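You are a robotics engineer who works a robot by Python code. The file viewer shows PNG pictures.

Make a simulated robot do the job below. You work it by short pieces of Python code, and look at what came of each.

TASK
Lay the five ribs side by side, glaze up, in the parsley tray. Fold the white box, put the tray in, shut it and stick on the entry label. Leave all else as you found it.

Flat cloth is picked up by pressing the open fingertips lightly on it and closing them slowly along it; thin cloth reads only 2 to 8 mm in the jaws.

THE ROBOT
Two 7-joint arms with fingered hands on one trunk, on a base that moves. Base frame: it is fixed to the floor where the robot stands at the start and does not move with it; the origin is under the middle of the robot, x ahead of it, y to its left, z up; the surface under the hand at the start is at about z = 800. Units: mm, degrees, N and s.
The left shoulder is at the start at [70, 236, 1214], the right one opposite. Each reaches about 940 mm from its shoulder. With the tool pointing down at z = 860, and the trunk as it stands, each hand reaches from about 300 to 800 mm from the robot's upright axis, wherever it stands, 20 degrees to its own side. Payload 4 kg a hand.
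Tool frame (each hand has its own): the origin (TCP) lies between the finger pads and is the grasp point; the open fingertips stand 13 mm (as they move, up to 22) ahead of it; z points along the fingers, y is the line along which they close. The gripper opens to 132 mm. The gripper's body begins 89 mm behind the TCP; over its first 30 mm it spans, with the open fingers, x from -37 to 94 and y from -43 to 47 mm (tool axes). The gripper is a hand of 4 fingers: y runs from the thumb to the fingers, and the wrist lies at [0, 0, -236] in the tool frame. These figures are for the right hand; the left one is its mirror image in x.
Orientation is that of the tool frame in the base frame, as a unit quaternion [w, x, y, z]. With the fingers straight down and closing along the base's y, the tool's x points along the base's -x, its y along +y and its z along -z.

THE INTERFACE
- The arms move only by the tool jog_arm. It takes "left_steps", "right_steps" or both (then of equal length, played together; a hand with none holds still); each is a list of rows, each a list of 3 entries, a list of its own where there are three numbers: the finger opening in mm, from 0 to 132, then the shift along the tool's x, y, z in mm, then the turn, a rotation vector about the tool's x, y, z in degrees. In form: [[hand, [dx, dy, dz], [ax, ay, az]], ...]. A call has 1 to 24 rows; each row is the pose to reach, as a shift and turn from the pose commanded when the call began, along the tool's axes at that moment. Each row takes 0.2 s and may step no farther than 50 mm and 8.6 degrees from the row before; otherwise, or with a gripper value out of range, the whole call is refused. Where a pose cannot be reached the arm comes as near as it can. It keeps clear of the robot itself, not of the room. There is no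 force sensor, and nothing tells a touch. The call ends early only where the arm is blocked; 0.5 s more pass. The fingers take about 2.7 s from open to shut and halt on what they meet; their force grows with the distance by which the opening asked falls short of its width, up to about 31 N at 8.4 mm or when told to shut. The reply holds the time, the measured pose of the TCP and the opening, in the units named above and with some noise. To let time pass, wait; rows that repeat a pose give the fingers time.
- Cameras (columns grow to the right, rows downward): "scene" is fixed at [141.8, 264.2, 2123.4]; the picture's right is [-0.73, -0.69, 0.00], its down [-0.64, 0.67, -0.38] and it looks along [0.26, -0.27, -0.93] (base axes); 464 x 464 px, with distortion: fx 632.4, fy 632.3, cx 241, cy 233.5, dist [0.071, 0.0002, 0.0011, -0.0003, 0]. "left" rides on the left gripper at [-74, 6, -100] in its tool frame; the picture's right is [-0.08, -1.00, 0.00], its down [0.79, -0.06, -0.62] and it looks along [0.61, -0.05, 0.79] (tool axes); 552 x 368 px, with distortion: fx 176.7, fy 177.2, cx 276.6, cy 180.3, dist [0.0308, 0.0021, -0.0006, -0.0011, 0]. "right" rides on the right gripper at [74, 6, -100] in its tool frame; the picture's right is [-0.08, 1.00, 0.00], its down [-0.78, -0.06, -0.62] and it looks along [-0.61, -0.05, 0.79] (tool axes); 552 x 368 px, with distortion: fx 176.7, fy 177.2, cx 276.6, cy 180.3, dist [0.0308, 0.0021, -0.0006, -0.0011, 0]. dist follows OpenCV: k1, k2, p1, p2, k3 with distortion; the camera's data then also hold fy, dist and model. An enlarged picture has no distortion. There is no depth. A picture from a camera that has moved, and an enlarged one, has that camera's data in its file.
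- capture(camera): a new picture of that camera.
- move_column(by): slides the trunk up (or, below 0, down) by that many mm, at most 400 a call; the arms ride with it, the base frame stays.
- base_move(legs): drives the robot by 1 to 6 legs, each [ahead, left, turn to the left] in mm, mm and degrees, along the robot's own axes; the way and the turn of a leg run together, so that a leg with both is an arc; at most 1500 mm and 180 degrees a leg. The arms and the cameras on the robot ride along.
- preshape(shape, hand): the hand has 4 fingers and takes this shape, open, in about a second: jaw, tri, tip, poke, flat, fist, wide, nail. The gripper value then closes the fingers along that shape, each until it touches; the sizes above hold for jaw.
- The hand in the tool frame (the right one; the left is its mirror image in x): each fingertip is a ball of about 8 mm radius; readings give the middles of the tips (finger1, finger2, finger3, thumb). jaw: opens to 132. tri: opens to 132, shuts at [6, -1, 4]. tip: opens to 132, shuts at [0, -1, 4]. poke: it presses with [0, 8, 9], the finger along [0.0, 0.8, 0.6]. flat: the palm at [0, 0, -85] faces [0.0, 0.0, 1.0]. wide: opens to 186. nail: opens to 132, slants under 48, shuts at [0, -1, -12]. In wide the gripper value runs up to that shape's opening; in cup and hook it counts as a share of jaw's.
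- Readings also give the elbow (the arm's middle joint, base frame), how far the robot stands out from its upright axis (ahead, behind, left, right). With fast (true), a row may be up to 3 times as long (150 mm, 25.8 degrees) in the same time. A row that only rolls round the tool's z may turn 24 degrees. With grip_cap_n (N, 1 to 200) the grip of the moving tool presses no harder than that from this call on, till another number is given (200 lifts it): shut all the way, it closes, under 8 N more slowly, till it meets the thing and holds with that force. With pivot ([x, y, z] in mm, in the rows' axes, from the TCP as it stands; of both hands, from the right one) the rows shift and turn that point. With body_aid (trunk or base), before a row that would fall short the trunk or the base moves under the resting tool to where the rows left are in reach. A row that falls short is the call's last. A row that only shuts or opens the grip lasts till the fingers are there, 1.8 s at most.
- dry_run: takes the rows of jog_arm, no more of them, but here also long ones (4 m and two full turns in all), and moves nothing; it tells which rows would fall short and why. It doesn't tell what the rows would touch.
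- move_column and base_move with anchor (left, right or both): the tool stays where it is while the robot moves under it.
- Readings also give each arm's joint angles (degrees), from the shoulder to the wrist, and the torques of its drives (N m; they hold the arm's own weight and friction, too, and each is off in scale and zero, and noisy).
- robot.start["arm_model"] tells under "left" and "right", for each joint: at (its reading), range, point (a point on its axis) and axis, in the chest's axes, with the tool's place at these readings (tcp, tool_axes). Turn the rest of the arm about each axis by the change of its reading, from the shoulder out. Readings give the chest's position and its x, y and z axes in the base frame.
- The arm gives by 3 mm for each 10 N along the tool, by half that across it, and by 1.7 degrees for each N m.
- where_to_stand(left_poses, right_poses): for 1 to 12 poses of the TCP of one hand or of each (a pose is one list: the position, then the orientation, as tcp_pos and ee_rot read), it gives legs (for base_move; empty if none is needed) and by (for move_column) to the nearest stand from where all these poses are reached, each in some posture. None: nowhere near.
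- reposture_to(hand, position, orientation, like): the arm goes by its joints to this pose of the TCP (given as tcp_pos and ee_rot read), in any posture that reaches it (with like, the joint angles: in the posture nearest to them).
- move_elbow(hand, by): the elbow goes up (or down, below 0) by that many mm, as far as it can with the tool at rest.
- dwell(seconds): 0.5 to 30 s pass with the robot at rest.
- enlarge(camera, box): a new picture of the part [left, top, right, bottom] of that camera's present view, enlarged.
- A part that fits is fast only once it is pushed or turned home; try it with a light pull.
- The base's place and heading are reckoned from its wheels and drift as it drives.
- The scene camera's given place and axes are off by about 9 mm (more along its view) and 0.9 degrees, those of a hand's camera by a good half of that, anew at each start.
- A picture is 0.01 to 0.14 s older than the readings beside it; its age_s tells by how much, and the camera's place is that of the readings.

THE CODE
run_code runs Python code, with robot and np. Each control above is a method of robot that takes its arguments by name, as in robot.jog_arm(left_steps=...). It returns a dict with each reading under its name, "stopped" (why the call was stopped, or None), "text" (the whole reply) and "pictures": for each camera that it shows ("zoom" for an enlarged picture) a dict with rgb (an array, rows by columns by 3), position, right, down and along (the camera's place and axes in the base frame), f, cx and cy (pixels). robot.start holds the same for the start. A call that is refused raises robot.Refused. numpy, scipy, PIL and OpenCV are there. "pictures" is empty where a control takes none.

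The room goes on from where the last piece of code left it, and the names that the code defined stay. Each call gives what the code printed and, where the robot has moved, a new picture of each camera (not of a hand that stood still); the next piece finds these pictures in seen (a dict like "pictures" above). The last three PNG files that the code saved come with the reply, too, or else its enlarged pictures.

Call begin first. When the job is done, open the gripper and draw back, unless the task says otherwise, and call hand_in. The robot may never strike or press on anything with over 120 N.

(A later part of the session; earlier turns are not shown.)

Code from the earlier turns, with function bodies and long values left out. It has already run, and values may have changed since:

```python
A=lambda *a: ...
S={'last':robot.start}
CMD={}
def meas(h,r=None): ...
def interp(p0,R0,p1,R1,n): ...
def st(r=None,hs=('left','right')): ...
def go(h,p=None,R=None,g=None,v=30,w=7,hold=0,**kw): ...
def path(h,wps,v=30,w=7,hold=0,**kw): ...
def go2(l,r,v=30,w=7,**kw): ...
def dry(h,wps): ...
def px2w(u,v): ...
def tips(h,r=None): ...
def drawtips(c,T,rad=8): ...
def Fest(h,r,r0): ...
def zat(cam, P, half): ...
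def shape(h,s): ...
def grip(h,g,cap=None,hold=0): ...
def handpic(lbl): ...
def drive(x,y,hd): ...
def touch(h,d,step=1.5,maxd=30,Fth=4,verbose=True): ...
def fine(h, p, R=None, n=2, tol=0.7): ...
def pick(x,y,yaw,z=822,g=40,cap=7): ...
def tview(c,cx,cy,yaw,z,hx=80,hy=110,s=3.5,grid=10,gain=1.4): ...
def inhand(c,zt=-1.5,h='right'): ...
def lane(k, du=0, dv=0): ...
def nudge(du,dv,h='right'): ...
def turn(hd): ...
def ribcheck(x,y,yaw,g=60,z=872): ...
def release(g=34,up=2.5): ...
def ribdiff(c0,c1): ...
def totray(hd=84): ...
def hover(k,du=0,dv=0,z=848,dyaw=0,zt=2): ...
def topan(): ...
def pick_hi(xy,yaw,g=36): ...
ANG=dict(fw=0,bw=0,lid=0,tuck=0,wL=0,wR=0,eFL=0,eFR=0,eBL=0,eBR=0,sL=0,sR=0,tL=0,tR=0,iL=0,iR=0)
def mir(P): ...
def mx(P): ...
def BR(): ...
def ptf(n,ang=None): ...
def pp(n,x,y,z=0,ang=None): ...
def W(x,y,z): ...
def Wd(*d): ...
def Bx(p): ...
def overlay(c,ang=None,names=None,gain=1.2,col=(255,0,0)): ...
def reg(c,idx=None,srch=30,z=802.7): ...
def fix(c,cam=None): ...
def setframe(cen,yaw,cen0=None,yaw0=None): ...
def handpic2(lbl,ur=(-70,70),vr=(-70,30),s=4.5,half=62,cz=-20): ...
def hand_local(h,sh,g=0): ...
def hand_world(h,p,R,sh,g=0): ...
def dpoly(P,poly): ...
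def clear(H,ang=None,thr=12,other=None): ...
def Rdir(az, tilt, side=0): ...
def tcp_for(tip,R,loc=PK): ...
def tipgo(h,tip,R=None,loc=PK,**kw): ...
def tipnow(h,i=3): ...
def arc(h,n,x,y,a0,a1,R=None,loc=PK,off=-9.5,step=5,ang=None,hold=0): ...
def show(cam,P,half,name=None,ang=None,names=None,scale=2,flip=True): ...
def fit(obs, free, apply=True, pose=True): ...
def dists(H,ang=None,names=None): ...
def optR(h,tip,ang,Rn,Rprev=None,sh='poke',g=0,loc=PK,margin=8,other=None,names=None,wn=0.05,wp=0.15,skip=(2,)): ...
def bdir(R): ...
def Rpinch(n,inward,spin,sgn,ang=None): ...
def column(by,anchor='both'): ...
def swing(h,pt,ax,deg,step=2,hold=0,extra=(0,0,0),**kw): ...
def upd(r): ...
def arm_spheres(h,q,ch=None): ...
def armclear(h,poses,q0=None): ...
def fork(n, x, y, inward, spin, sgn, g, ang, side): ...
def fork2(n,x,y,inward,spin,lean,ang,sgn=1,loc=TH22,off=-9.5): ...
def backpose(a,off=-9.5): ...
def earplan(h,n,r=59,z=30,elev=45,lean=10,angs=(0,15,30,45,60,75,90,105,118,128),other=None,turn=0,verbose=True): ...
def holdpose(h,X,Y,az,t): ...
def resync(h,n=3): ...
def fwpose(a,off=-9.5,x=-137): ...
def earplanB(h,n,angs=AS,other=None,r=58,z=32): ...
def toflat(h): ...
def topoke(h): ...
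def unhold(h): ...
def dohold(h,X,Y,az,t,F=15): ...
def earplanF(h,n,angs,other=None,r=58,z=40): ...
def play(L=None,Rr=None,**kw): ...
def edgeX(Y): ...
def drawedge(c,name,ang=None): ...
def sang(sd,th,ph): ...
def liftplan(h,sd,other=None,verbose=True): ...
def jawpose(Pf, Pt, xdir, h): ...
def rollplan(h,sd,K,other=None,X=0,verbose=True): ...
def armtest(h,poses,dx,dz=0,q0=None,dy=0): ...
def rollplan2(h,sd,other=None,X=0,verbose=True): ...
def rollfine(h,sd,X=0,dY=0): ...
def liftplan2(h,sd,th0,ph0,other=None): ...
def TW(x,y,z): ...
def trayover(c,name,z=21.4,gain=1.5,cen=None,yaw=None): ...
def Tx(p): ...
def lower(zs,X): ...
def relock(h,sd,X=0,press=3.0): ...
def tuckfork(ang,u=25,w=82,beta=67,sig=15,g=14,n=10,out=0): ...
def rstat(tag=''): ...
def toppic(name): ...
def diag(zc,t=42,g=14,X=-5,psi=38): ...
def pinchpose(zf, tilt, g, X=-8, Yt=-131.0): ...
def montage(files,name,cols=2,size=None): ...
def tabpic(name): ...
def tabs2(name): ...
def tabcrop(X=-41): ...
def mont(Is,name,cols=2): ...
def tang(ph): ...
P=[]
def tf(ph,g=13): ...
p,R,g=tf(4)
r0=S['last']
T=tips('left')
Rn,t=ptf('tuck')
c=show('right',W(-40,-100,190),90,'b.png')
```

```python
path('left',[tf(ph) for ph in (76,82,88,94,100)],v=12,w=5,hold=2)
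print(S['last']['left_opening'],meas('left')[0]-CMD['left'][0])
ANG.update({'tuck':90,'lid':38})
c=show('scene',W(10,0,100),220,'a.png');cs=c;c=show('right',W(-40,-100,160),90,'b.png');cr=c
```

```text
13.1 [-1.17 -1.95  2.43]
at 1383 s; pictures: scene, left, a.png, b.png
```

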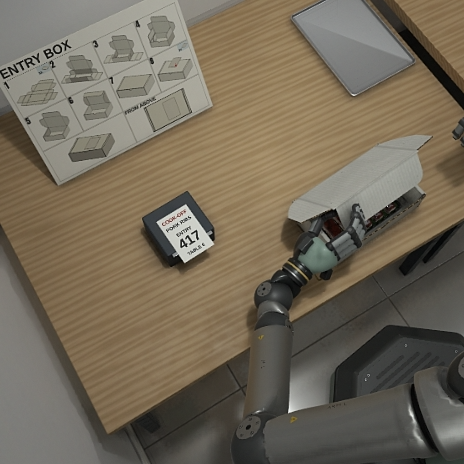

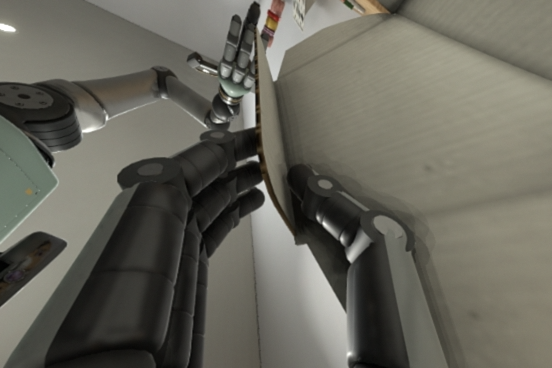

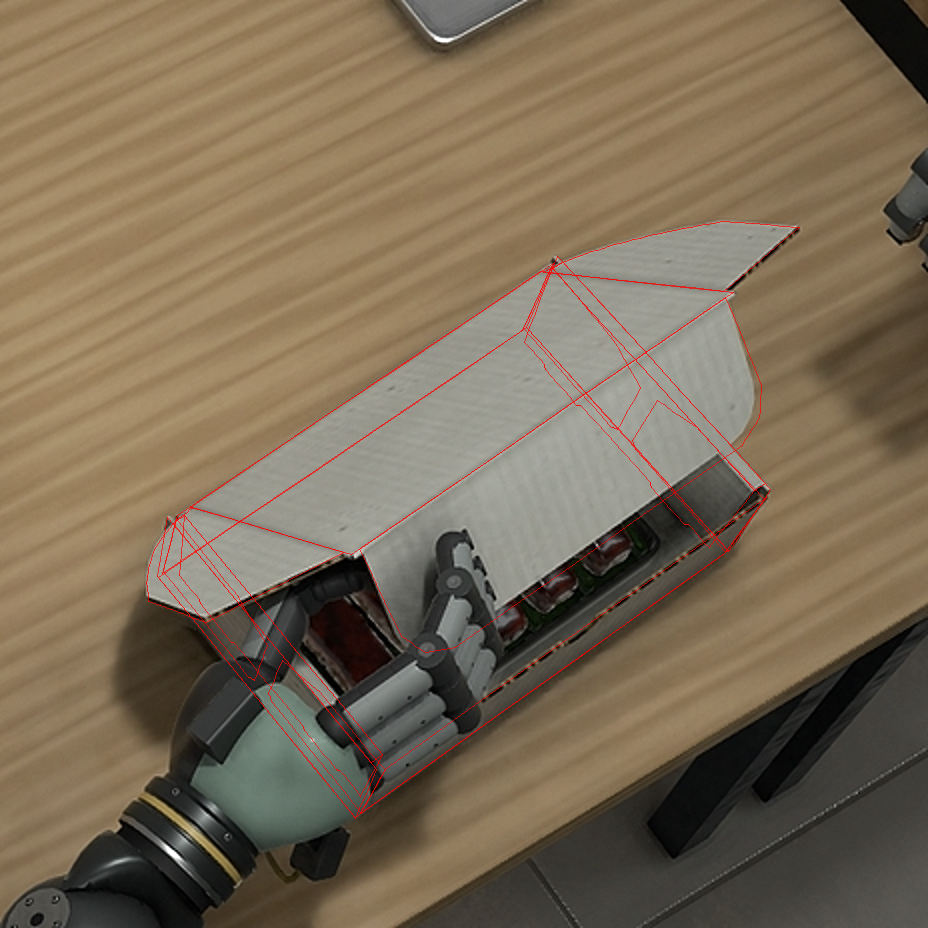

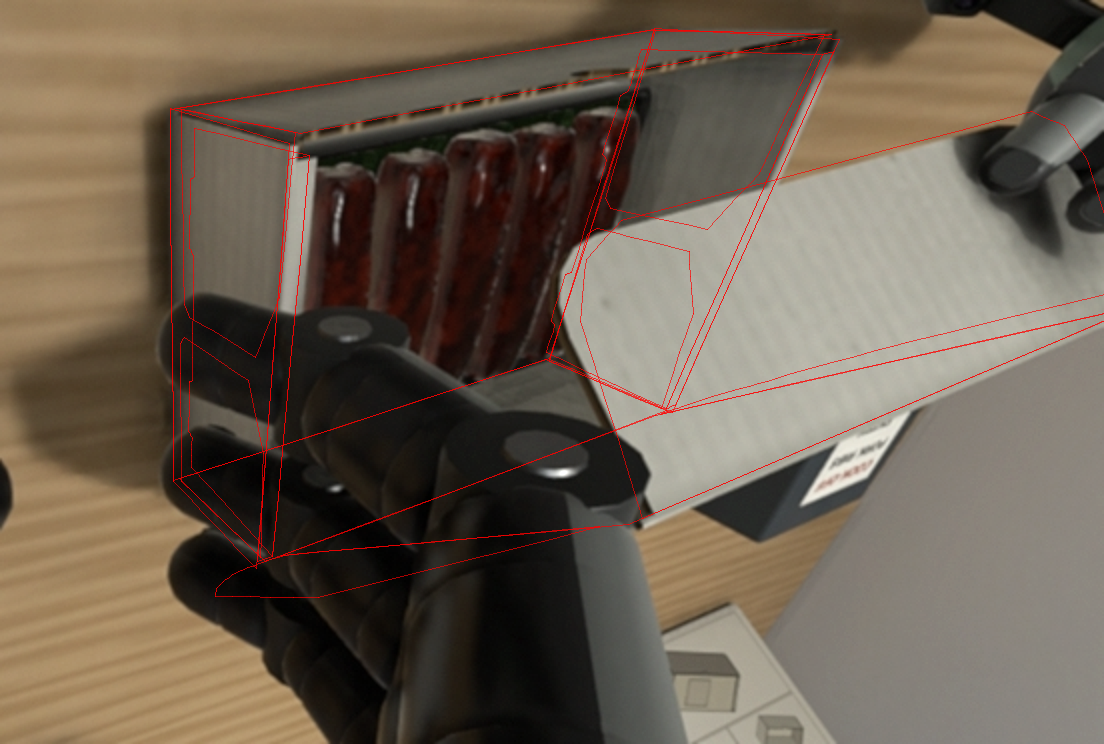

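```python
def tf2(lid,ph,g=13,out=0):
    p,R=tuckfork({'bw':91,'lid':lid,'tuck':ph},out=out);return (p+A(0,0,-2.5),R,g)
L=[(35-29*t,100-42*t) for t in np.linspace(0.125,1,8)]
for l,ph in L[::2]+L[-1:]:
    p,R,g=tf2(l,ph);print(round(l),round(ph),clear(hand_world('left',p,R,'jaw',15),{'bw':91,'lid':l,'tuck':ph-3},thr=9))
print(dry('left',[tf2(l,ph)[:2] for l,ph in L]))
path('left',[tf2(l,ph) for l,ph in L],v=12,w=5,hold=2)
ANG.update({'tuck':56,'lid':7})
c=show('scene',W(10,0,100),220,'a.png');cs=c;c=show('left',W(20,60,250),70,'b.png',names=[])
```

```text
31 95 tuck/ftip:-4 tuck/ttip:5
24 84 tuck/ftip:-4 tuck/ttip:5
17 74 tuck/ftip:-4 tuck/ttip:5
10 63 tuck/ftip:-4 tuck/ttip:5
6 58 tuck/ftip:-4 tuck/ttip:5
every row is in reach
left fingertips at the last pose, as now bent (base frame): [[373.0, -289.0, 1055.0], [396.0, -287.0, 1056.0], [419.0, -286.0, 1054.0], [395.0, -282.0, 1025.0]]
at 1387 s; pictures: scene, left, a.png, b.png
```

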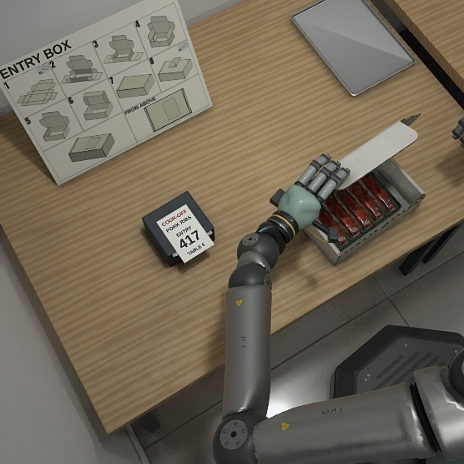

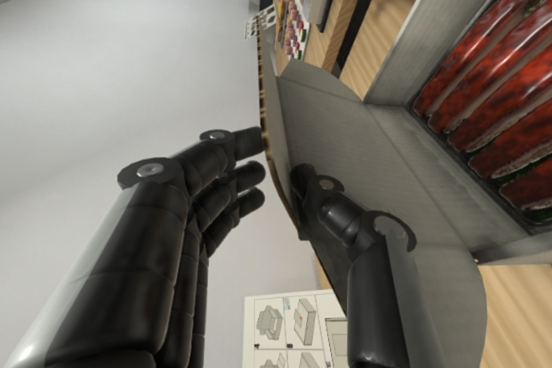

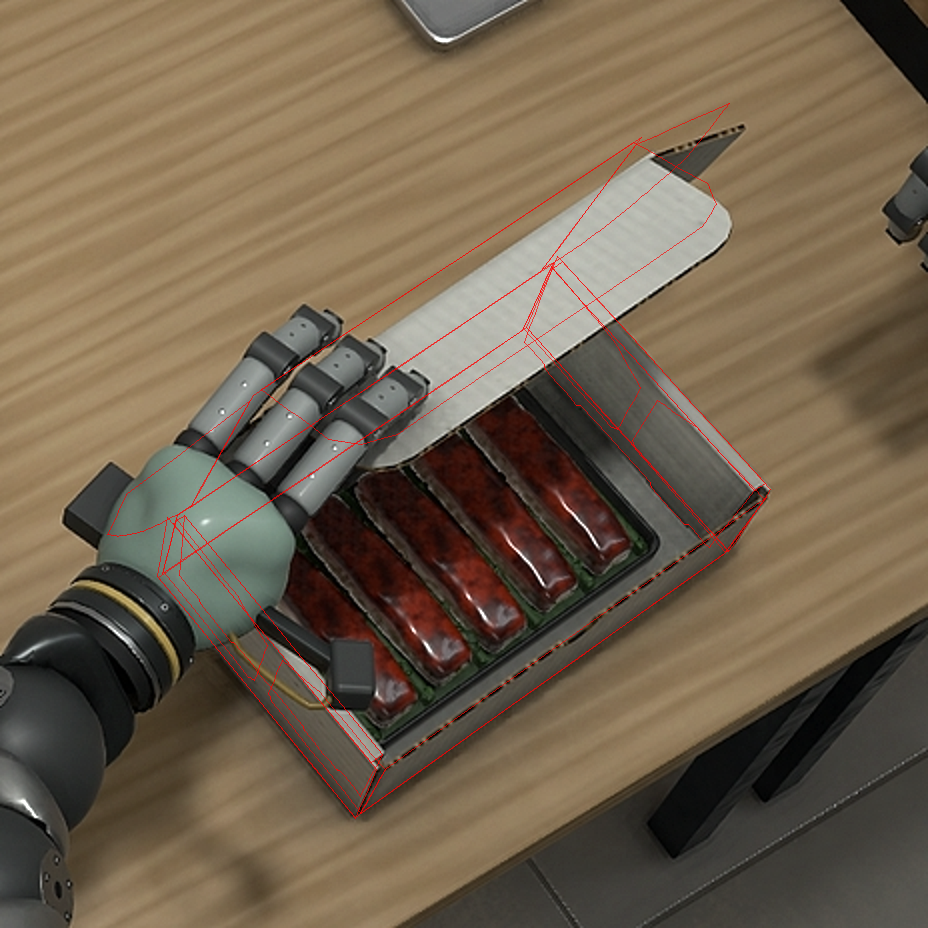

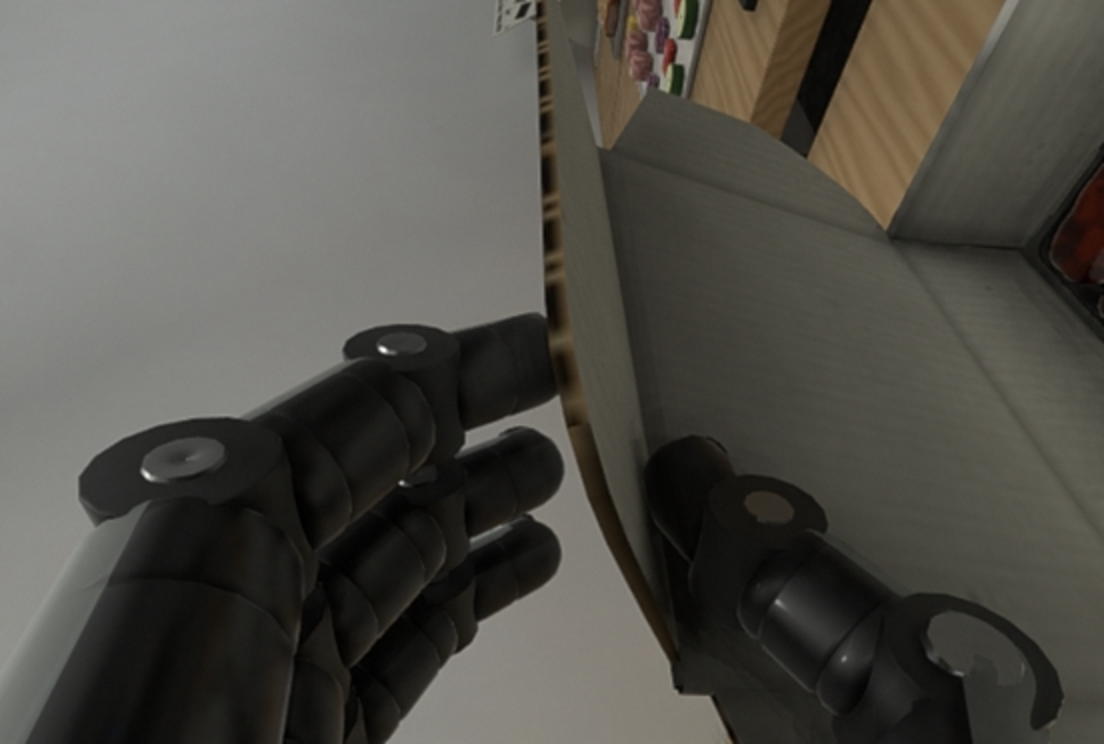

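```python
grip('left',26,hold=2)
p,R=CMD['left'];go('left',p-R[:,2]*60,v=10,hold=1)
go('left',CMD['left'][0]+Wd(-40,80,10),v=25,hold=1)
ANG.update({'tuck':52,'lid':10})
c=show('scene',W(10,0,100),220,'a.png');cs=c;cl=show('left',W(0,0,130),170,'b.png')
```

```text
at 1392 s; pictures: scene, left, a.png, b.png
```

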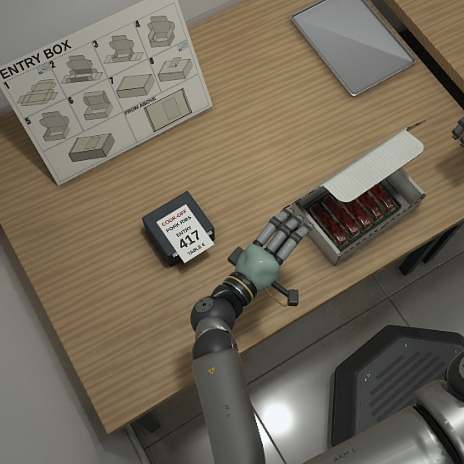

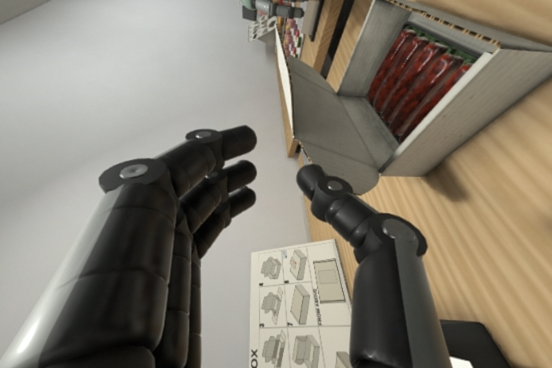

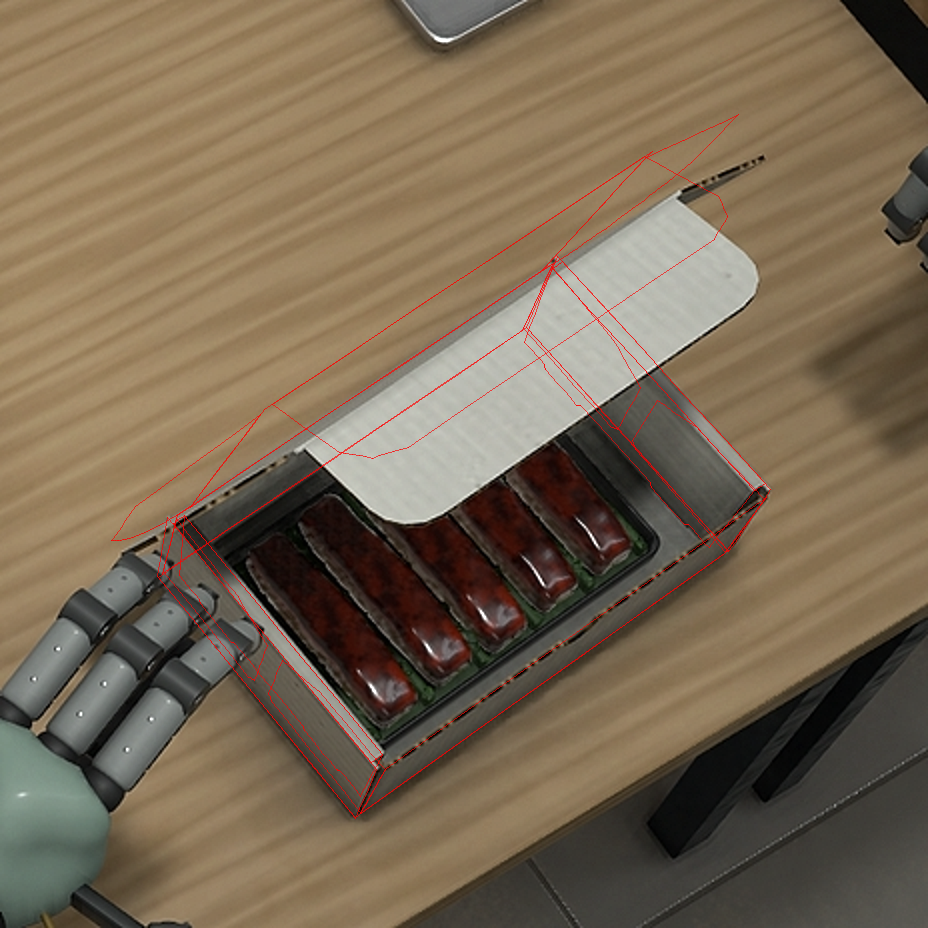

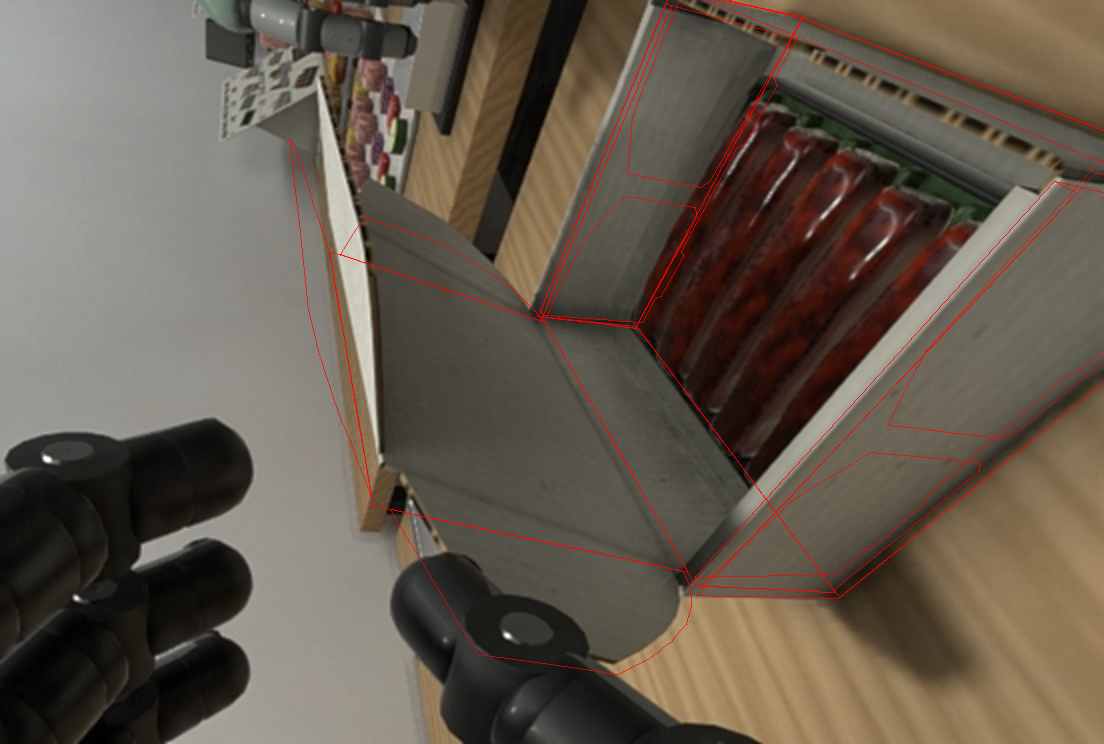

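```python
obs=[(cs,'lid',(302,-110.5),(677,192)),(cs,'lid',(302,110.5),(296,446)),(cs,'wR',(273.5,-173.5),(764,158)),(cs,'tuck',(361,-99),(759,280)),(cs,'tuck',(367.5,-85),(745,307)),(cs,'tuck',(367.5,85),(435,520)),(cs,'tuck',(361,99),(400,524)),(cs,'wL',(273.5,173.5),(150,538)),(cs,'wL',(217,173.5),(122,553)),
(cl,'lid',(302,110.5),(383,462)),(cl,'wL',(217,173.5),(612,660))]
fit(obs,['lid','tuck','wR','wL'],pose=False)
cs=show('scene',W(10,0,100),220,'a.png');cr=show('right',W(0,-60,150),150,'b.png')
```

```text
box [ 349.26 -356.1 ] -10.31 {'lid': np.float64(18.0), 'tuck': np.float64(59.0), 'wR': np.float64(9.6), 'wL': np.float64(-1.8)} res [1.4 2.4 0.5 2.  1.6 2.6 1.4 2.7 0.6 5.9 7. ]
at 1392 s; pictures: a.png, b.png
```

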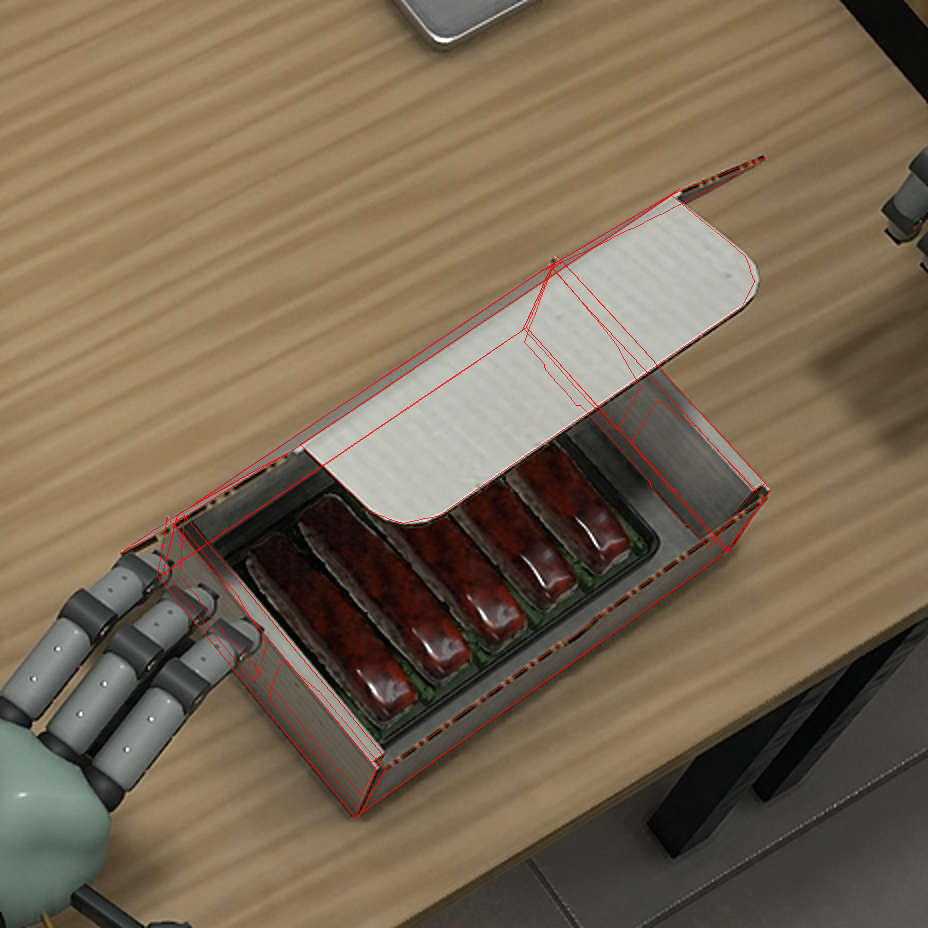

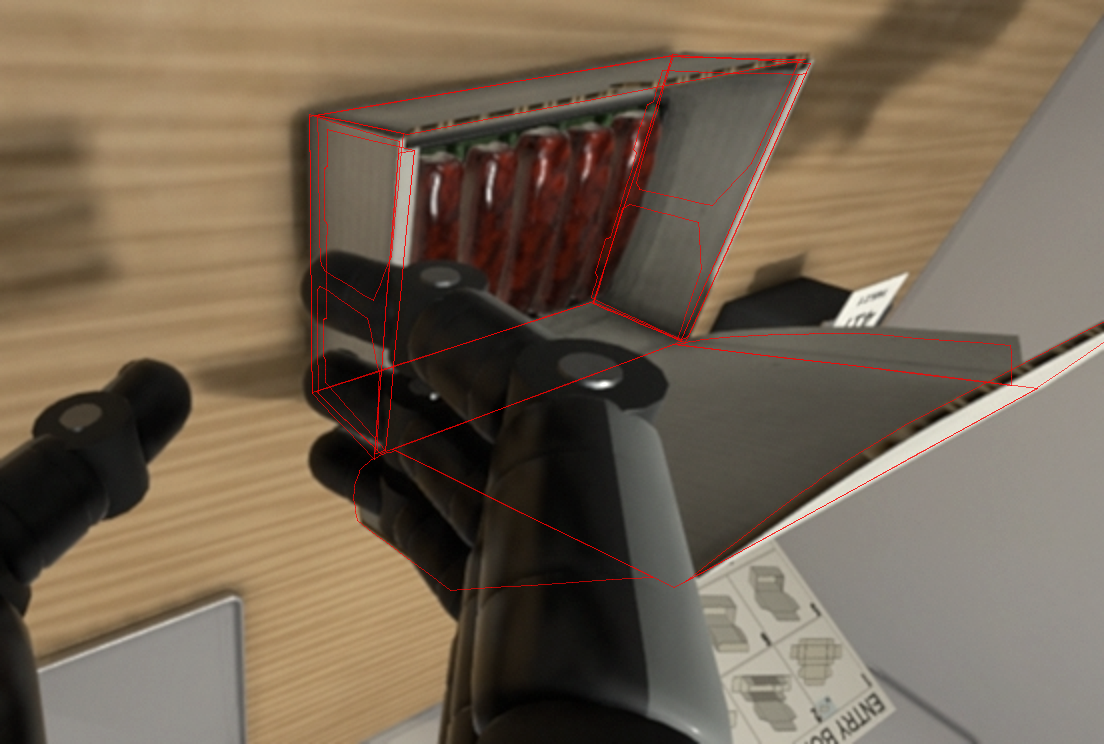

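```python
def wingpose(h,ang,s=110,r=44,sig=50,lag=0,out=0):
    n='wL' if h=='left' else 'wR';sy=1 if h=='left' else -1
    Rn,_=ptf(n,ang);U=Rn[:,0];Wv=Rn[:,1]*sy;N=Rn[:,2]
    d=np.radians(lag);W2=Wv*np.cos(d)-N*np.sin(d);N2=N*np.cos(d)+Wv*np.sin(d)
    sg=np.radians(sig);z=-(U*np.cos(sg)+W2*np.sin(sg));y=-N2
    R=np.c_[np.cross(y,z),y,z]
    return pp(n,150+s,sy*(110.5+r),0,ang)-R@A(0,-1,4.5)-z*out,R
def wa(th,lid): return {'wL':th,'wR':th,'lid':lid}
for sig,lagf in [(50,0.0),(50,0.25),(60,0.25),(40,0.25)]:
    print('== sig',sig,'lag',lagf)
    stages=[(5,18),(30,12),(60,10),(92,10),(92,28),(92,44)]
    for h in ('left','right'):
        P=[wingpose(h,wa(th,l),sig=sig,lag=lagf*(th-20)) for th,l in stages]
        ac=armclear(h,P)
        for (th,l),(p,R),s_ in zip(stages,P,ac): print(h[0],th,l,s_,'|',clear(hand_world(h,p,R,'jaw',4),wa(th,l),thr=10))
```

```text
== sig 50 lag 0.0
l 5 18 q=[ 52.  63. -69. 107. -37.  13. 121.] e=0 m=37 skewer=771 table2=730 box/table=162 | wL/ftip:2 wL/ttip:1 wL/thumb:8
l 30 12 q=[ 42.  68. -68. 120. -20.  -7. 140.] e=0 m=24 skewer=748 table2=693 box/table=165 | wL/ftip:2 wL/ttip:1 wL/thumb:8
l 60 10 q=[ 29.  61. -70. 131.   7. -43. 141.] e=0 m=13 skewer=679 table2=607 box/table=142 | wL/ftip:2 wL/ttip:1 wL/thumb:7
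l 92 10 q=[  6.  18. -62. 126.  80. -49.  68.] e=0 m=4 skewer=570 table2=467 box/table=117 | wL/ftip:2 wL/ttip:1 wL/thumb:7
l 92 28 q=[  1.  26. -72. 118.  74. -20.  91.] e=0 m=10 skewer=589 table2=464 box/table=153 | wL/ftip:2 wL/ttip:1 wL/thumb:8
l 92 44 q=[ -0.  24. -76.  99.  77.   3. 106.] e=0 m=7 skewer=597 table2=450 box/table=117 | wL/ftip:2 wL/ttip:1 wL/thumb:7
r 5 18 q=[ 72.  71. -98. 111. -23.  16. 126.] e=0 m=33 skewer=80 table2=213 box/table=162 | wR/ftip:2 wR/ttip:1 wR/thumb:7
r 30 12 q=[ 65.  76. -99. 122.  -7.  -5. 144.] e=0 m=22 skewer=125 table2=209 box/table=161 | wR/ftip:2 wR/ttip:1 wR/thumb:7
r 60 10 q=[  52.   69. -101.  133.   21.  -42.  145.] e=0 m=11 skewer=200 table2=209 box/table=142 | wR/ftip:2 wR/ttip:1 wR/thumb:8
r 92 10 q=[  5.  22. -62. 129.  84. -49.  68.] e=0 m=0 skewer=333 table2=176 box/table=117 | wR/ftip:2 wR/ttip:1 wR/thumb:7
r 92 28 q=[  1.  30. -73. 120.  78. -20.  92.] e=0 m=6 skewer=346 table2=201 box/table=153 | wR/ftip:2 wR/ttip:1 wR/thumb:7
r 92 44 q=[ -1.  27. -76. 101.  82.   2. 107.] e=0 m=2 skewer=361 table2=205 box/table=104 | wR/ftip:2 wR/ttip:1 wR/thumb:8
== sig 50 lag 0.25
l 5 18 q=[ 50.  64. -68. 109. -34.  10. 123.] e=0 m=35 skewer=771 table2=726 box/table=162 | wL/ftip:1 wL/ttip:1 wL/thumb:8
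l 30 12 q=[ 43.  67. -68. 119. -22.  -5. 139.] e=0 m=25 skewer=751 table2=698 box/table=164 | wL/ftip:1 wL/ttip:1 wL/thumb:7
l 60 10 q=[ 33.  65. -69. 129.  -5. -32. 145.] e=0 m=15 skewer=701 table2=634 box/table=150 | wL/ftip:-1 wL/ttip:0 wL/thumb:5
l 92 10 q=[ 22.  45. -74. 131.  44. -56. 111.] e=0 m=13 skewer=622 table2=545 box/table=126 | wL/ftip:-3 wL/ttip:-0 wL/thumb:2
l 92 28 q=[ 11.  42. -81. 122.  63. -24.  97.] e=0 m=21 skewer=640 table2=519 box/table=154 | wL/ftip:-3 wL/ttip:-0 wL/thumb:2
l 92 44 q=[  7.  36. -84. 105.  70.   1. 102.] e=0 m=14 skewer=648 table2=506 box/table=119 | wL/ftip:-3 wL/ttip:-0 wL/thumb:2
r 5 18 q=[ 72.  72. -99. 112. -19.  13. 128.] e=0 m=32 skewer=83 table2=209 box/table=162 | wR/ftip:1 wR/ttip:1 wR/thumb:8
r 30 12 q=[  67.   75. -100.  121.   -9.   -3.  143.] e=0 m=23 skewer=119 table2=209 box/table=161 | wR/ftip:1 wR/ttip:1 wR/thumb:7
r 60 10 q=[  58.   72. -101.  131.    9.  -31.  148.] e=0 m=13 skewer=185 table2=217 box/table=150 | wR/ftip:-1 wR/ttip:0 wR/thumb:5
r 92 10 q=[  41.   52. -100.  133.   59.  -58.  117.] e=0 m=11 skewer=184 table2=204 box/table=126 | wR/ftip:-3 wR/ttip:-0 wR/thumb:2
r 92 28 q=[  27.   45. -104.  123.   81.  -27.  101.] e=0 m=3 skewer=224 table2=170 box/table=154 | wR/ftip:-3 wR/ttip:-0 wR/thumb:2
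r 92 44 q=[ 16.  39. -99. 104.  84.  -4. 105.] e=0 m=0 skewer=272 table2=157 box/table=100 | wR/ftip:-3 wR/ttip:-0 wR/thumb:2
== sig 60 lag 0.25
l 5 18 q=[ 45.  64. -68. 103. -27.  22. 119.] e=0 m=41 skewer=794 table2=739 box/table=163 | wL/ftip:1 wL/ttip:1 wL/thumb:9
l 30 12 q=[ 35.  68. -66. 115. -12.   6. 133.] e=0 m=29 skewer=772 table2=707 box/table=165 | wL/ftip:1 wL/ttip:1 wL/thumb:7
l 60 10 q=[ 23.  65. -67. 126.  10. -20. 133.] e=0 m=18 skewer=718 table2=636 box/table=159 | wL/ftip:-0 wL/ttip:0 wL/thumb:4
l 92 10 q=[ 10.  43. -68. 128.  47. -39. 104.] e=0 m=16 skewer=634 table2=538 box/table=134 | wL/ftip:-2 wL/ttip:-0 wL/thumb:2
l 92 28 q=[  3.  40. -73. 115.  58.  -7. 100.] e=0 m=26 skewer=647 table2=517 box/table=137 | wL/ftip:-2 wL/ttip:-0 wL/thumb:2
l 92 44 q=[  1.  32. -74.  95.  66.  17. 106.] e=0 m=18 skewer=651 table2=510 box/table=92 | wL/ftip:-2 wL/ttip:-0 wL/thumb:2
r 5 18 q=[ 64.  72. -96. 106. -11.  25. 125.] e=0 m=38 skewer=58 table2=171 box/table=162 | wR/ftip:1 wR/ttip:1 wR/thumb:9
r 30 12 q=[ 58.  75. -97. 117.   3.   8. 138.] e=0 m=27 skewer=111 table2=168 box/table=160 | wR/ftip:1 wR/ttip:1 wR/thumb:7
r 60 10 q=[ 47.  72. -99. 128.  25. -20. 137.] e=0 m=16 skewer=198 table2=172 box/table=159 | wR/ftip:-0 wR/ttip:0 wR/thumb:4
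r 92 10 q=[ 29.  51. -94. 130.  66. -41. 109.] e=0 m=14 skewer=218 table2=185 box/table=134 | wR/ftip:-2 wR/ttip:-0 wR/thumb:2
r 92 28 q=[ 20.  44. -99. 115.  79. -13. 105.] e=0 m=5 skewer=250 table2=160 box/table=128 | wR/ftip:-2 wR/ttip:-0 wR/thumb:2
r 92 44 q=[ 12.  35. -93.  94.  84.   8. 112.] e=0 m=0 skewer=292 table2=152 box/table=69 | wR/ftip:-2 wR/ttip:-0 wR/thumb:2
== sig 40 lag 0.25
l 5 18 q=[ 55.  63. -70. 114. -42.  -2. 129.] e=0 m=30 skewer=742 table2=709 box/table=163 | wL/ftip:1 wL/ttip:1 wL/thumb:8
l 30 12 q=[ 51.  64. -69. 121. -36. -14. 148.] e=0 m=23 skewer=724 table2=685 box/table=165 | wL/ftip:1 wL/ttip:1 wL/thumb:7
l 60 10 q=[ 45.  61. -70. 130. -29. -39. 165.] e=0 m=7 skewer=679 table2=630 box/table=141 | wL/ftip:-1 wL/ttip:0 wL/thumb:5
l 92 10 q=[ 40.  50. -72. 133. -17. -70. 172.] e=0 m=0 skewer=609 table2=552 box/table=120 | wL/ftip:-4 wL/ttip:-0 wL/thumb:3
l 92 28 q=[ 12.  41. -78. 128.  62. -39.  92.] e=0 m=16 skewer=628 table2=521 box/table=153 | wL/ftip:-4 wL/ttip:-0 wL/thumb:3
l 92 44 q=[  7.  38. -83. 113.  68. -12.  95.] e=0 m=16 skewer=641 table2=503 box/table=146 | wL/ftip:-4 wL/ttip:-0 wL/thumb:3
r 5 18 q=[ 77.  71. -99. 117. -29.   2. 133.] e=0 m=27 skewer=117 table2=246 box/table=162 | wR/ftip:1 wR/ttip:1 wR/thumb:8
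r 30 12 q=[ 74.  72. -99. 124. -23. -12. 151.] e=0 m=20 skewer=140 table2=248 box/table=162 | wR/ftip:1 wR/ttip:1 wR/thumb:7
r 60 10 q=[  68.   70. -100.  133.  -16.  -37.  168.] e=0 m=4 skewer=178 table2=264 box/table=142 | wR/ftip:-1 wR/ttip:0 wR/thumb:5
r 92 10 q=[ 43.  57. -79. 136.  -9. -69. 172.] e=0 m=0 skewer=186 table2=248 box/table=120 | wR/ftip:-4 wR/ttip:-0 wR/thumb:3
r 92 28 q=[ 11.  45. -79. 130.  67. -38.  92.] e=0 m=14 skewer=284 table2=192 box/table=153 | wR/ftip:-4 wR/ttip:-0 wR/thumb:3
r 92 44 q=[  6.  41. -84. 115.  73. -12.  96.] e=0 m=11 skewer=309 table2=185 box/table=131 | wR/ftip:-4 wR/ttip:-0 wR/thumb:3
at 1392 s; pictures: none, as the robot has not moved
```

```python
def chk(h,wps,sh='jaw',g=26,n=5,thr=15,ang=None,other=None):
    p0,R0=CMD[h];P=[]
    for p,R in [w[:2] for w in wps]:
        P+=list(interp(p0,R0,p,R,n));p0,R0=p,R
    ac=armclear(h,P)
    for (p,R),s_ in zip(P,ac): print(h[0],Bx(p).round(0),s_,'|',clear(hand_world(h,p,R,sh,g),ang,thr=thr,other=other))
WK=dict(s=105,r=42,sig=55)
pre={h:wingpose(h,dict(ANG),out=50,**WK) for h in ('left','right')}
for h in pre: chk(h,[pre[h]]);print(dry(h,[pre[h]])[:60])
```

```text
l [-11. 217. 245.] q=[ 41.  77. -70. 107. -11.  43.  67.] e=0 m=37 skewer=816 table2=766 box/table=237 | 
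l [  1. 212. 234.] q=[ 44.  76. -69. 108. -18.  37.  79.] e=0 m=36 skewer=816 table2=766 box/table=241 | 
l [ 13. 207. 224.] q=[ 47.  73. -68. 107. -26.  32.  90.] e=0 m=37 skewer=816 table2=766 box/table=231 | 
l [ 25. 202. 213.] q=[ 51.  69. -68. 104. -36.  29. 102.] e=0 m=40 skewer=816 table2=766 box/table=219 | 
l [ 37. 197. 203.] q=[ 56.  64. -68. 100. -45.  28. 112.] e=0 m=39 skewer=816 table2=766 box/table=207 | 
every row is in reach
left fingertips at the last pose, as n
r [ -44. -223.  175.] q=[  90.   73. -105.  115.  -53.   18.   62.] e=0 m=29 skewer=100 table2=265 box/table=213 | 
r [ -28. -216.  181.] q=[  86.   75. -104.  112.  -46.   24.   76.] e=0 m=32 skewer=75 table2=248 box/table=215 | 
r [ -12. -210.  186.] q=[  82.   76. -103.  110.  -37.   27.   91.] e=0 m=34 skewer=58 table2=231 box/table=215 | 
r [   4. -203.  192.] q=[  78.   78. -102.  111.  -26.   27.  109.] e=0 m=33 skewer=52 table2=215 box/table=213 | SKEWER:57
r [  20. -196.  197.] q=[  73.   79. -102.  112.  -15.   23.  126.] e=0 m=32 skewer=59 table2=203 box/table=207 | 
every row is in reach
right fingertips at the last pose, as
at 1392 s; pictures: scene
```

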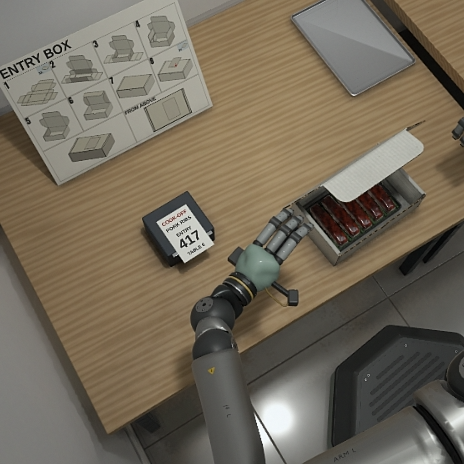

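```python
WK=dict(s=105,r=42,sig=50)
pre={h:wingpose(h,dict(ANG),out=45,**WK) for h in ('left','right')}
print(armclear('right',[pre['right']]))
go2((*pre['left'],28),(*pre['right'],28),v=20,w=6)
go2((*pre['left'],28),(*pre['right'],28));st()
cl=show('left',pp('wL',255,160),70,'a.png',names=['wL','lid','tuck']);cr=show('right',pp('wR',255,-160),70,'b.png',names=['wR','lid','tuck'])
```

```text
['q=[  78.   79. -104.  116.  -20.   16.  128.] e=0 m=28 skewer=78 table2=222 box/table=202']
l: p=[ 418.4 -176.6 1007.3] err=[-0.46 -1.31  3.57] aerr=0.3 z=[ 0.04 -0.79 -0.62] y=[ 0.92 -0.2   0.33] open=27.0 q=[ 57.  65. -67. 105. -47.  20. 116.] elb=[ 165.  239. 1239.]
r: p=[ 336.8 -547.2 1000.9] err=[ 0.67 -0.91  2.33] aerr=0.7 z=[ 0.46  0.68 -0.57] y=[ 0.89 -0.32  0.33] open=29.3 q=[  77.   80. -102.  116.  -20.   16.  128.] elb=[ -56. -852. 1292.]
t 1396.0 base [-132.9, -263.9, -8.1] chest z 1323.1 stopped None
at 1396 s; pictures: scene, right, left, a.png, b.png
```

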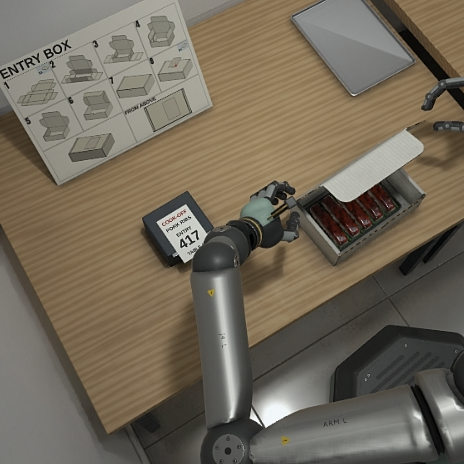

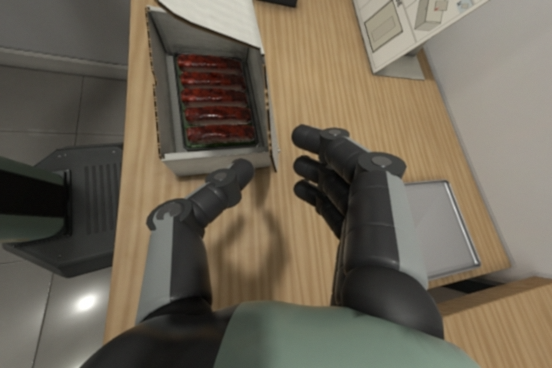

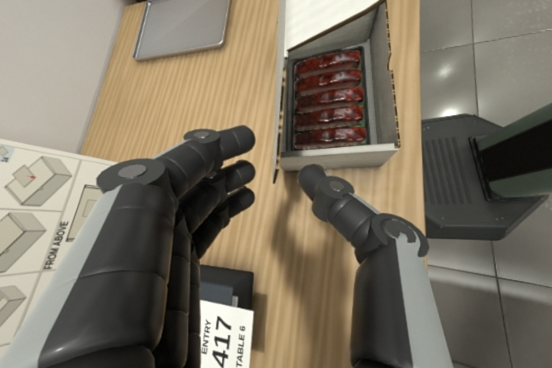

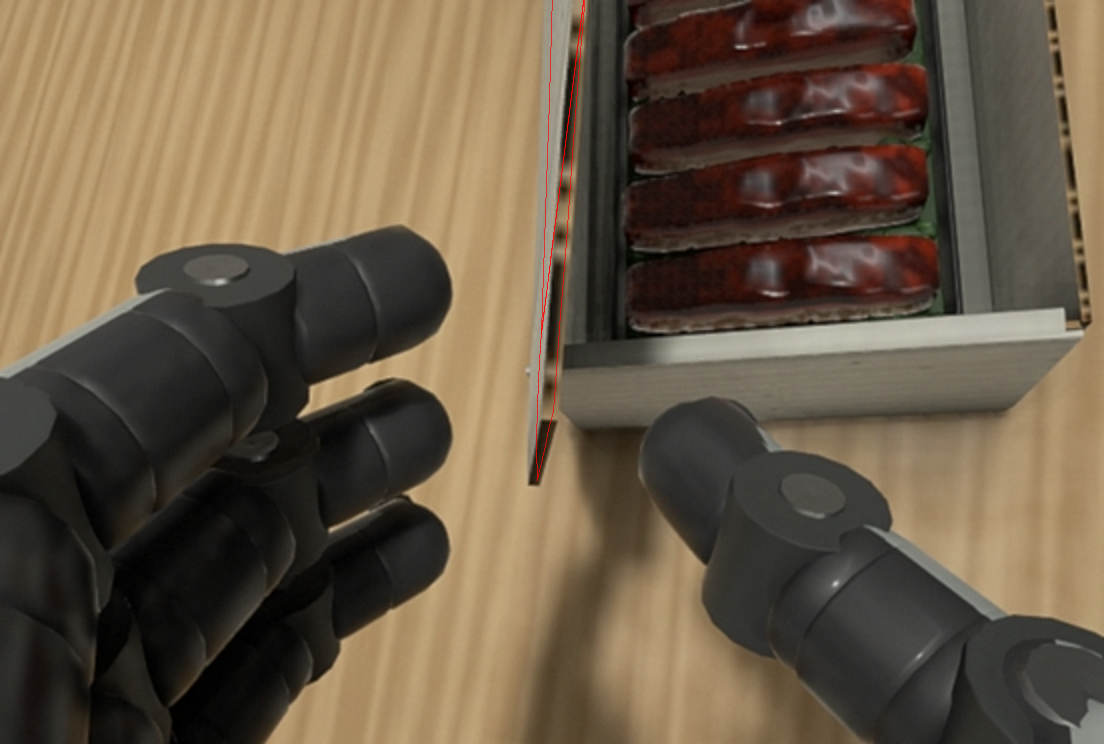

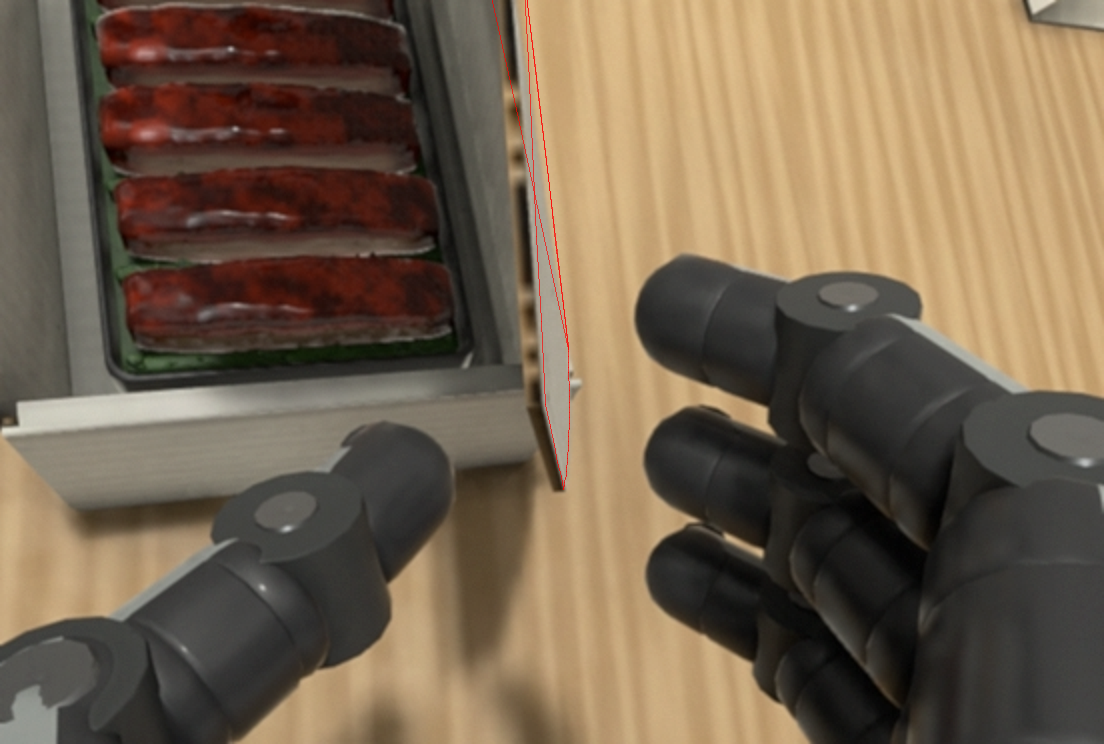

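```python
EH={h:meas(h)[0]-CMD[h][0] for h in ('left','right')};print(EH)
def wp2(ang,lag=0,g=None,out=0,**k):
    kk=dict(WK);kk.update(k);o={}
    for h in ('left','right'):
        p,R=wingpose(h,ang,lag=lag,out=out,**kk);o[h]=(p-EH[h],R,g)
    return o
o=wp2(dict(ANG),g=28);go2(o['left'],o['right'],v=10)
go2(o['left'],o['right'])
for h in ('left','right'):
    n='wL' if h=='left' else 'wR';Rn,t=ptf(n);print(h,((tips(h)-t)@Rn-A(150,0,0)).round(1).tolist())
o=wp2(dict(ANG),g=8);go2(o['left'],o['right']);go2(o['left'],o['right'])
o=wp2(dict(ANG),g=0);go2(o['left'],o['right'],grip_cap_n=9);go2(o['left'],o['right']);robot.dwell(seconds=1);go2(o['left'],o['right']);st()
for h in ('left','right'):
    n='wL' if h=='left' else 'wR';Rn,t=ptf(n);print(h,((tips(h)-t)@Rn-A(150,0,0)).round(1).tolist())
cs=show('scene',W(10,0,100),240,'a.png')
```

```text
{'left': array([-0.46, -1.31,  3.57]), 'right': array([ 0.67, -0.91,  2.33])}
left [[121.6, 137.5, -22.3], [102.9, 151.1, -22.4], [86.2, 166.5, -22.1], [105.0, 153.2, 22.9]]
right [[121.4, -137.2, -21.0], [103.0, -152.0, -21.7], [86.4, -166.5, -21.0], [105.8, -153.2, 24.1]]
l: p=[ 421.1 -212.2  974.1] err=[-0.29 -2.82  1.65] aerr=0.3 z=[ 0.04 -0.79 -0.62] y=[ 0.92 -0.2   0.33] open=1.0 q=[ 57.  60. -71. 103. -44.  16. 115.] elb=[ 183.  213. 1221.]
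r: p=[ 356.1 -514.6  971.8] err=[-0.04 -0.    1.05] aerr=0.2 z=[ 0.46  0.68 -0.57] y=[ 0.89 -0.33  0.32] open=0.7 q=[  73.   73. -102.  114.  -16.   11.  129.] elb=[ -23. -844. 1280.]
t 1402.9 base [-132.9, -263.9, -8.1] chest z 1322.1 stopped None
left [[120.8, 135.9, -8.6], [102.1, 150.6, -8.4], [84.8, 165.7, -7.6], [104.1, 151.7, 8.7]]
right [[121.4, -137.4, -6.2], [103.9, -151.1, -6.6], [86.0, -166.2, -7.7], [105.4, -152.9, 9.9]]
at 1403 s; pictures: scene, right, left, a.png
```

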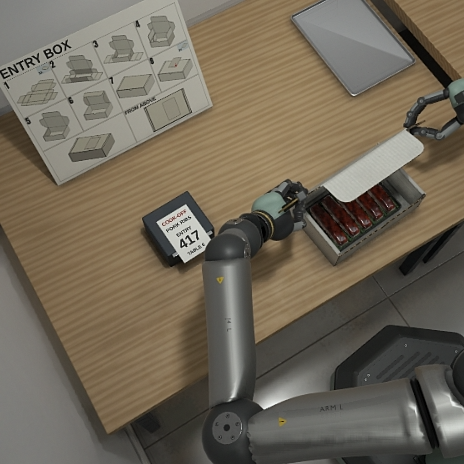

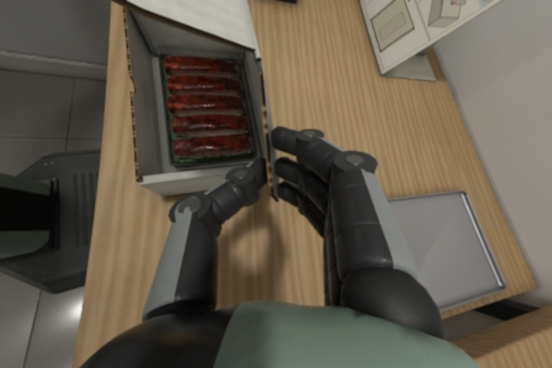

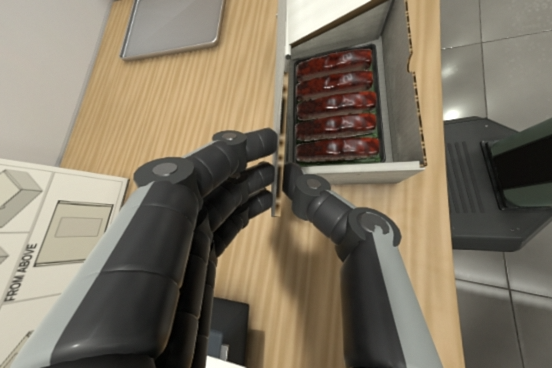

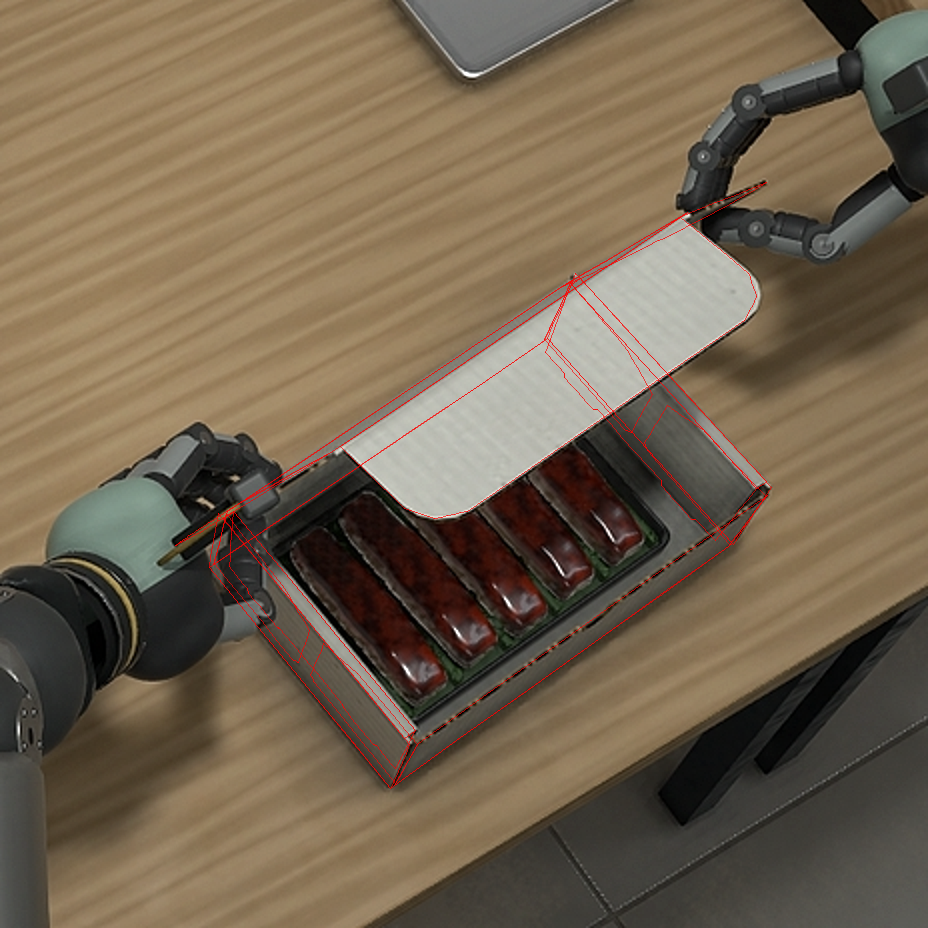

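```python
def both(angs,lags,g=0,v=8,w=4,hold=2,**kw):
    TL=[];TR=[];cur={h:CMD[h] for h in ('left','right')}
    for a,lg in zip(angs,lags):
        o=wp2(a,lag=lg)
        n=1
        for h in cur:
            dp=np.linalg.norm(o[h][0]-cur[h][0]);da=np.degrees(np.arccos(np.clip((np.trace(cur[h][1].T@o[h][1])-1)/2,-1,1)))
            n=max(n,int(np.ceil(dp/v)),int(np.ceil(da/w)))
        TL+=[(p,R,g) for p,R in interp(*cur['left'],*o['left'][:2],n)];TR+=[(p,R,g) for p,R in interp(*cur['right'],*o['right'][:2],n)]
        cur={h:o[h][:2] for h in cur}
    TL+=[TL[-1]]*hold;TR+=[TR[-1]]*hold
    return play(TL,TR,**kw)
a0=dict(ANG);ts=np.linspace(0,1,9)[1:]
angs=[{'wL':a0['wL']+(45-a0['wL'])*t,'wR':a0['wR']+(45-a0['wR'])*t,'lid':18-7*t} for t in ts]
both(angs,[3*t for t in ts],grip_cap_n=12);ANG.update(angs[-1]);st()
cs=show('scene',W(10,0,100),240,'a.png');cl=show('left',pp('wL',225,150),70,'b.png',names=['wL','lid','sL','tL']);cr=show('right',pp('wR',225,-150),70,'c.png',names=['wR','lid','sR','tR'])
```

```text
l: p=[ 399.8 -217.3  972.1] err=[0.56 0.72 3.45] aerr=0.6 z=[ 0.52 -0.67 -0.53] y=[0.83 0.53 0.16] open=0.2 q=[ 34.  67. -67. 126. -11. -22. 143.] elb=[ 118.  252. 1197.]
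r: p=[ 346.3 -503.   970.9] err=[-0.48 -2.35  1.01] aerr=0.4 z=[ 0.73  0.44 -0.52] y=[ 0.6  -0.79  0.16] open=0.0 q=[  63.   74. -104.  128.    4.  -20.  146.] elb=[ -41. -846. 1264.]
t 1406.6 base [-132.9, -263.9, -8.2] chest z 1324.7 stopped None
at 1407 s; pictures: scene, right, left, a.png, b.png, c.png
```

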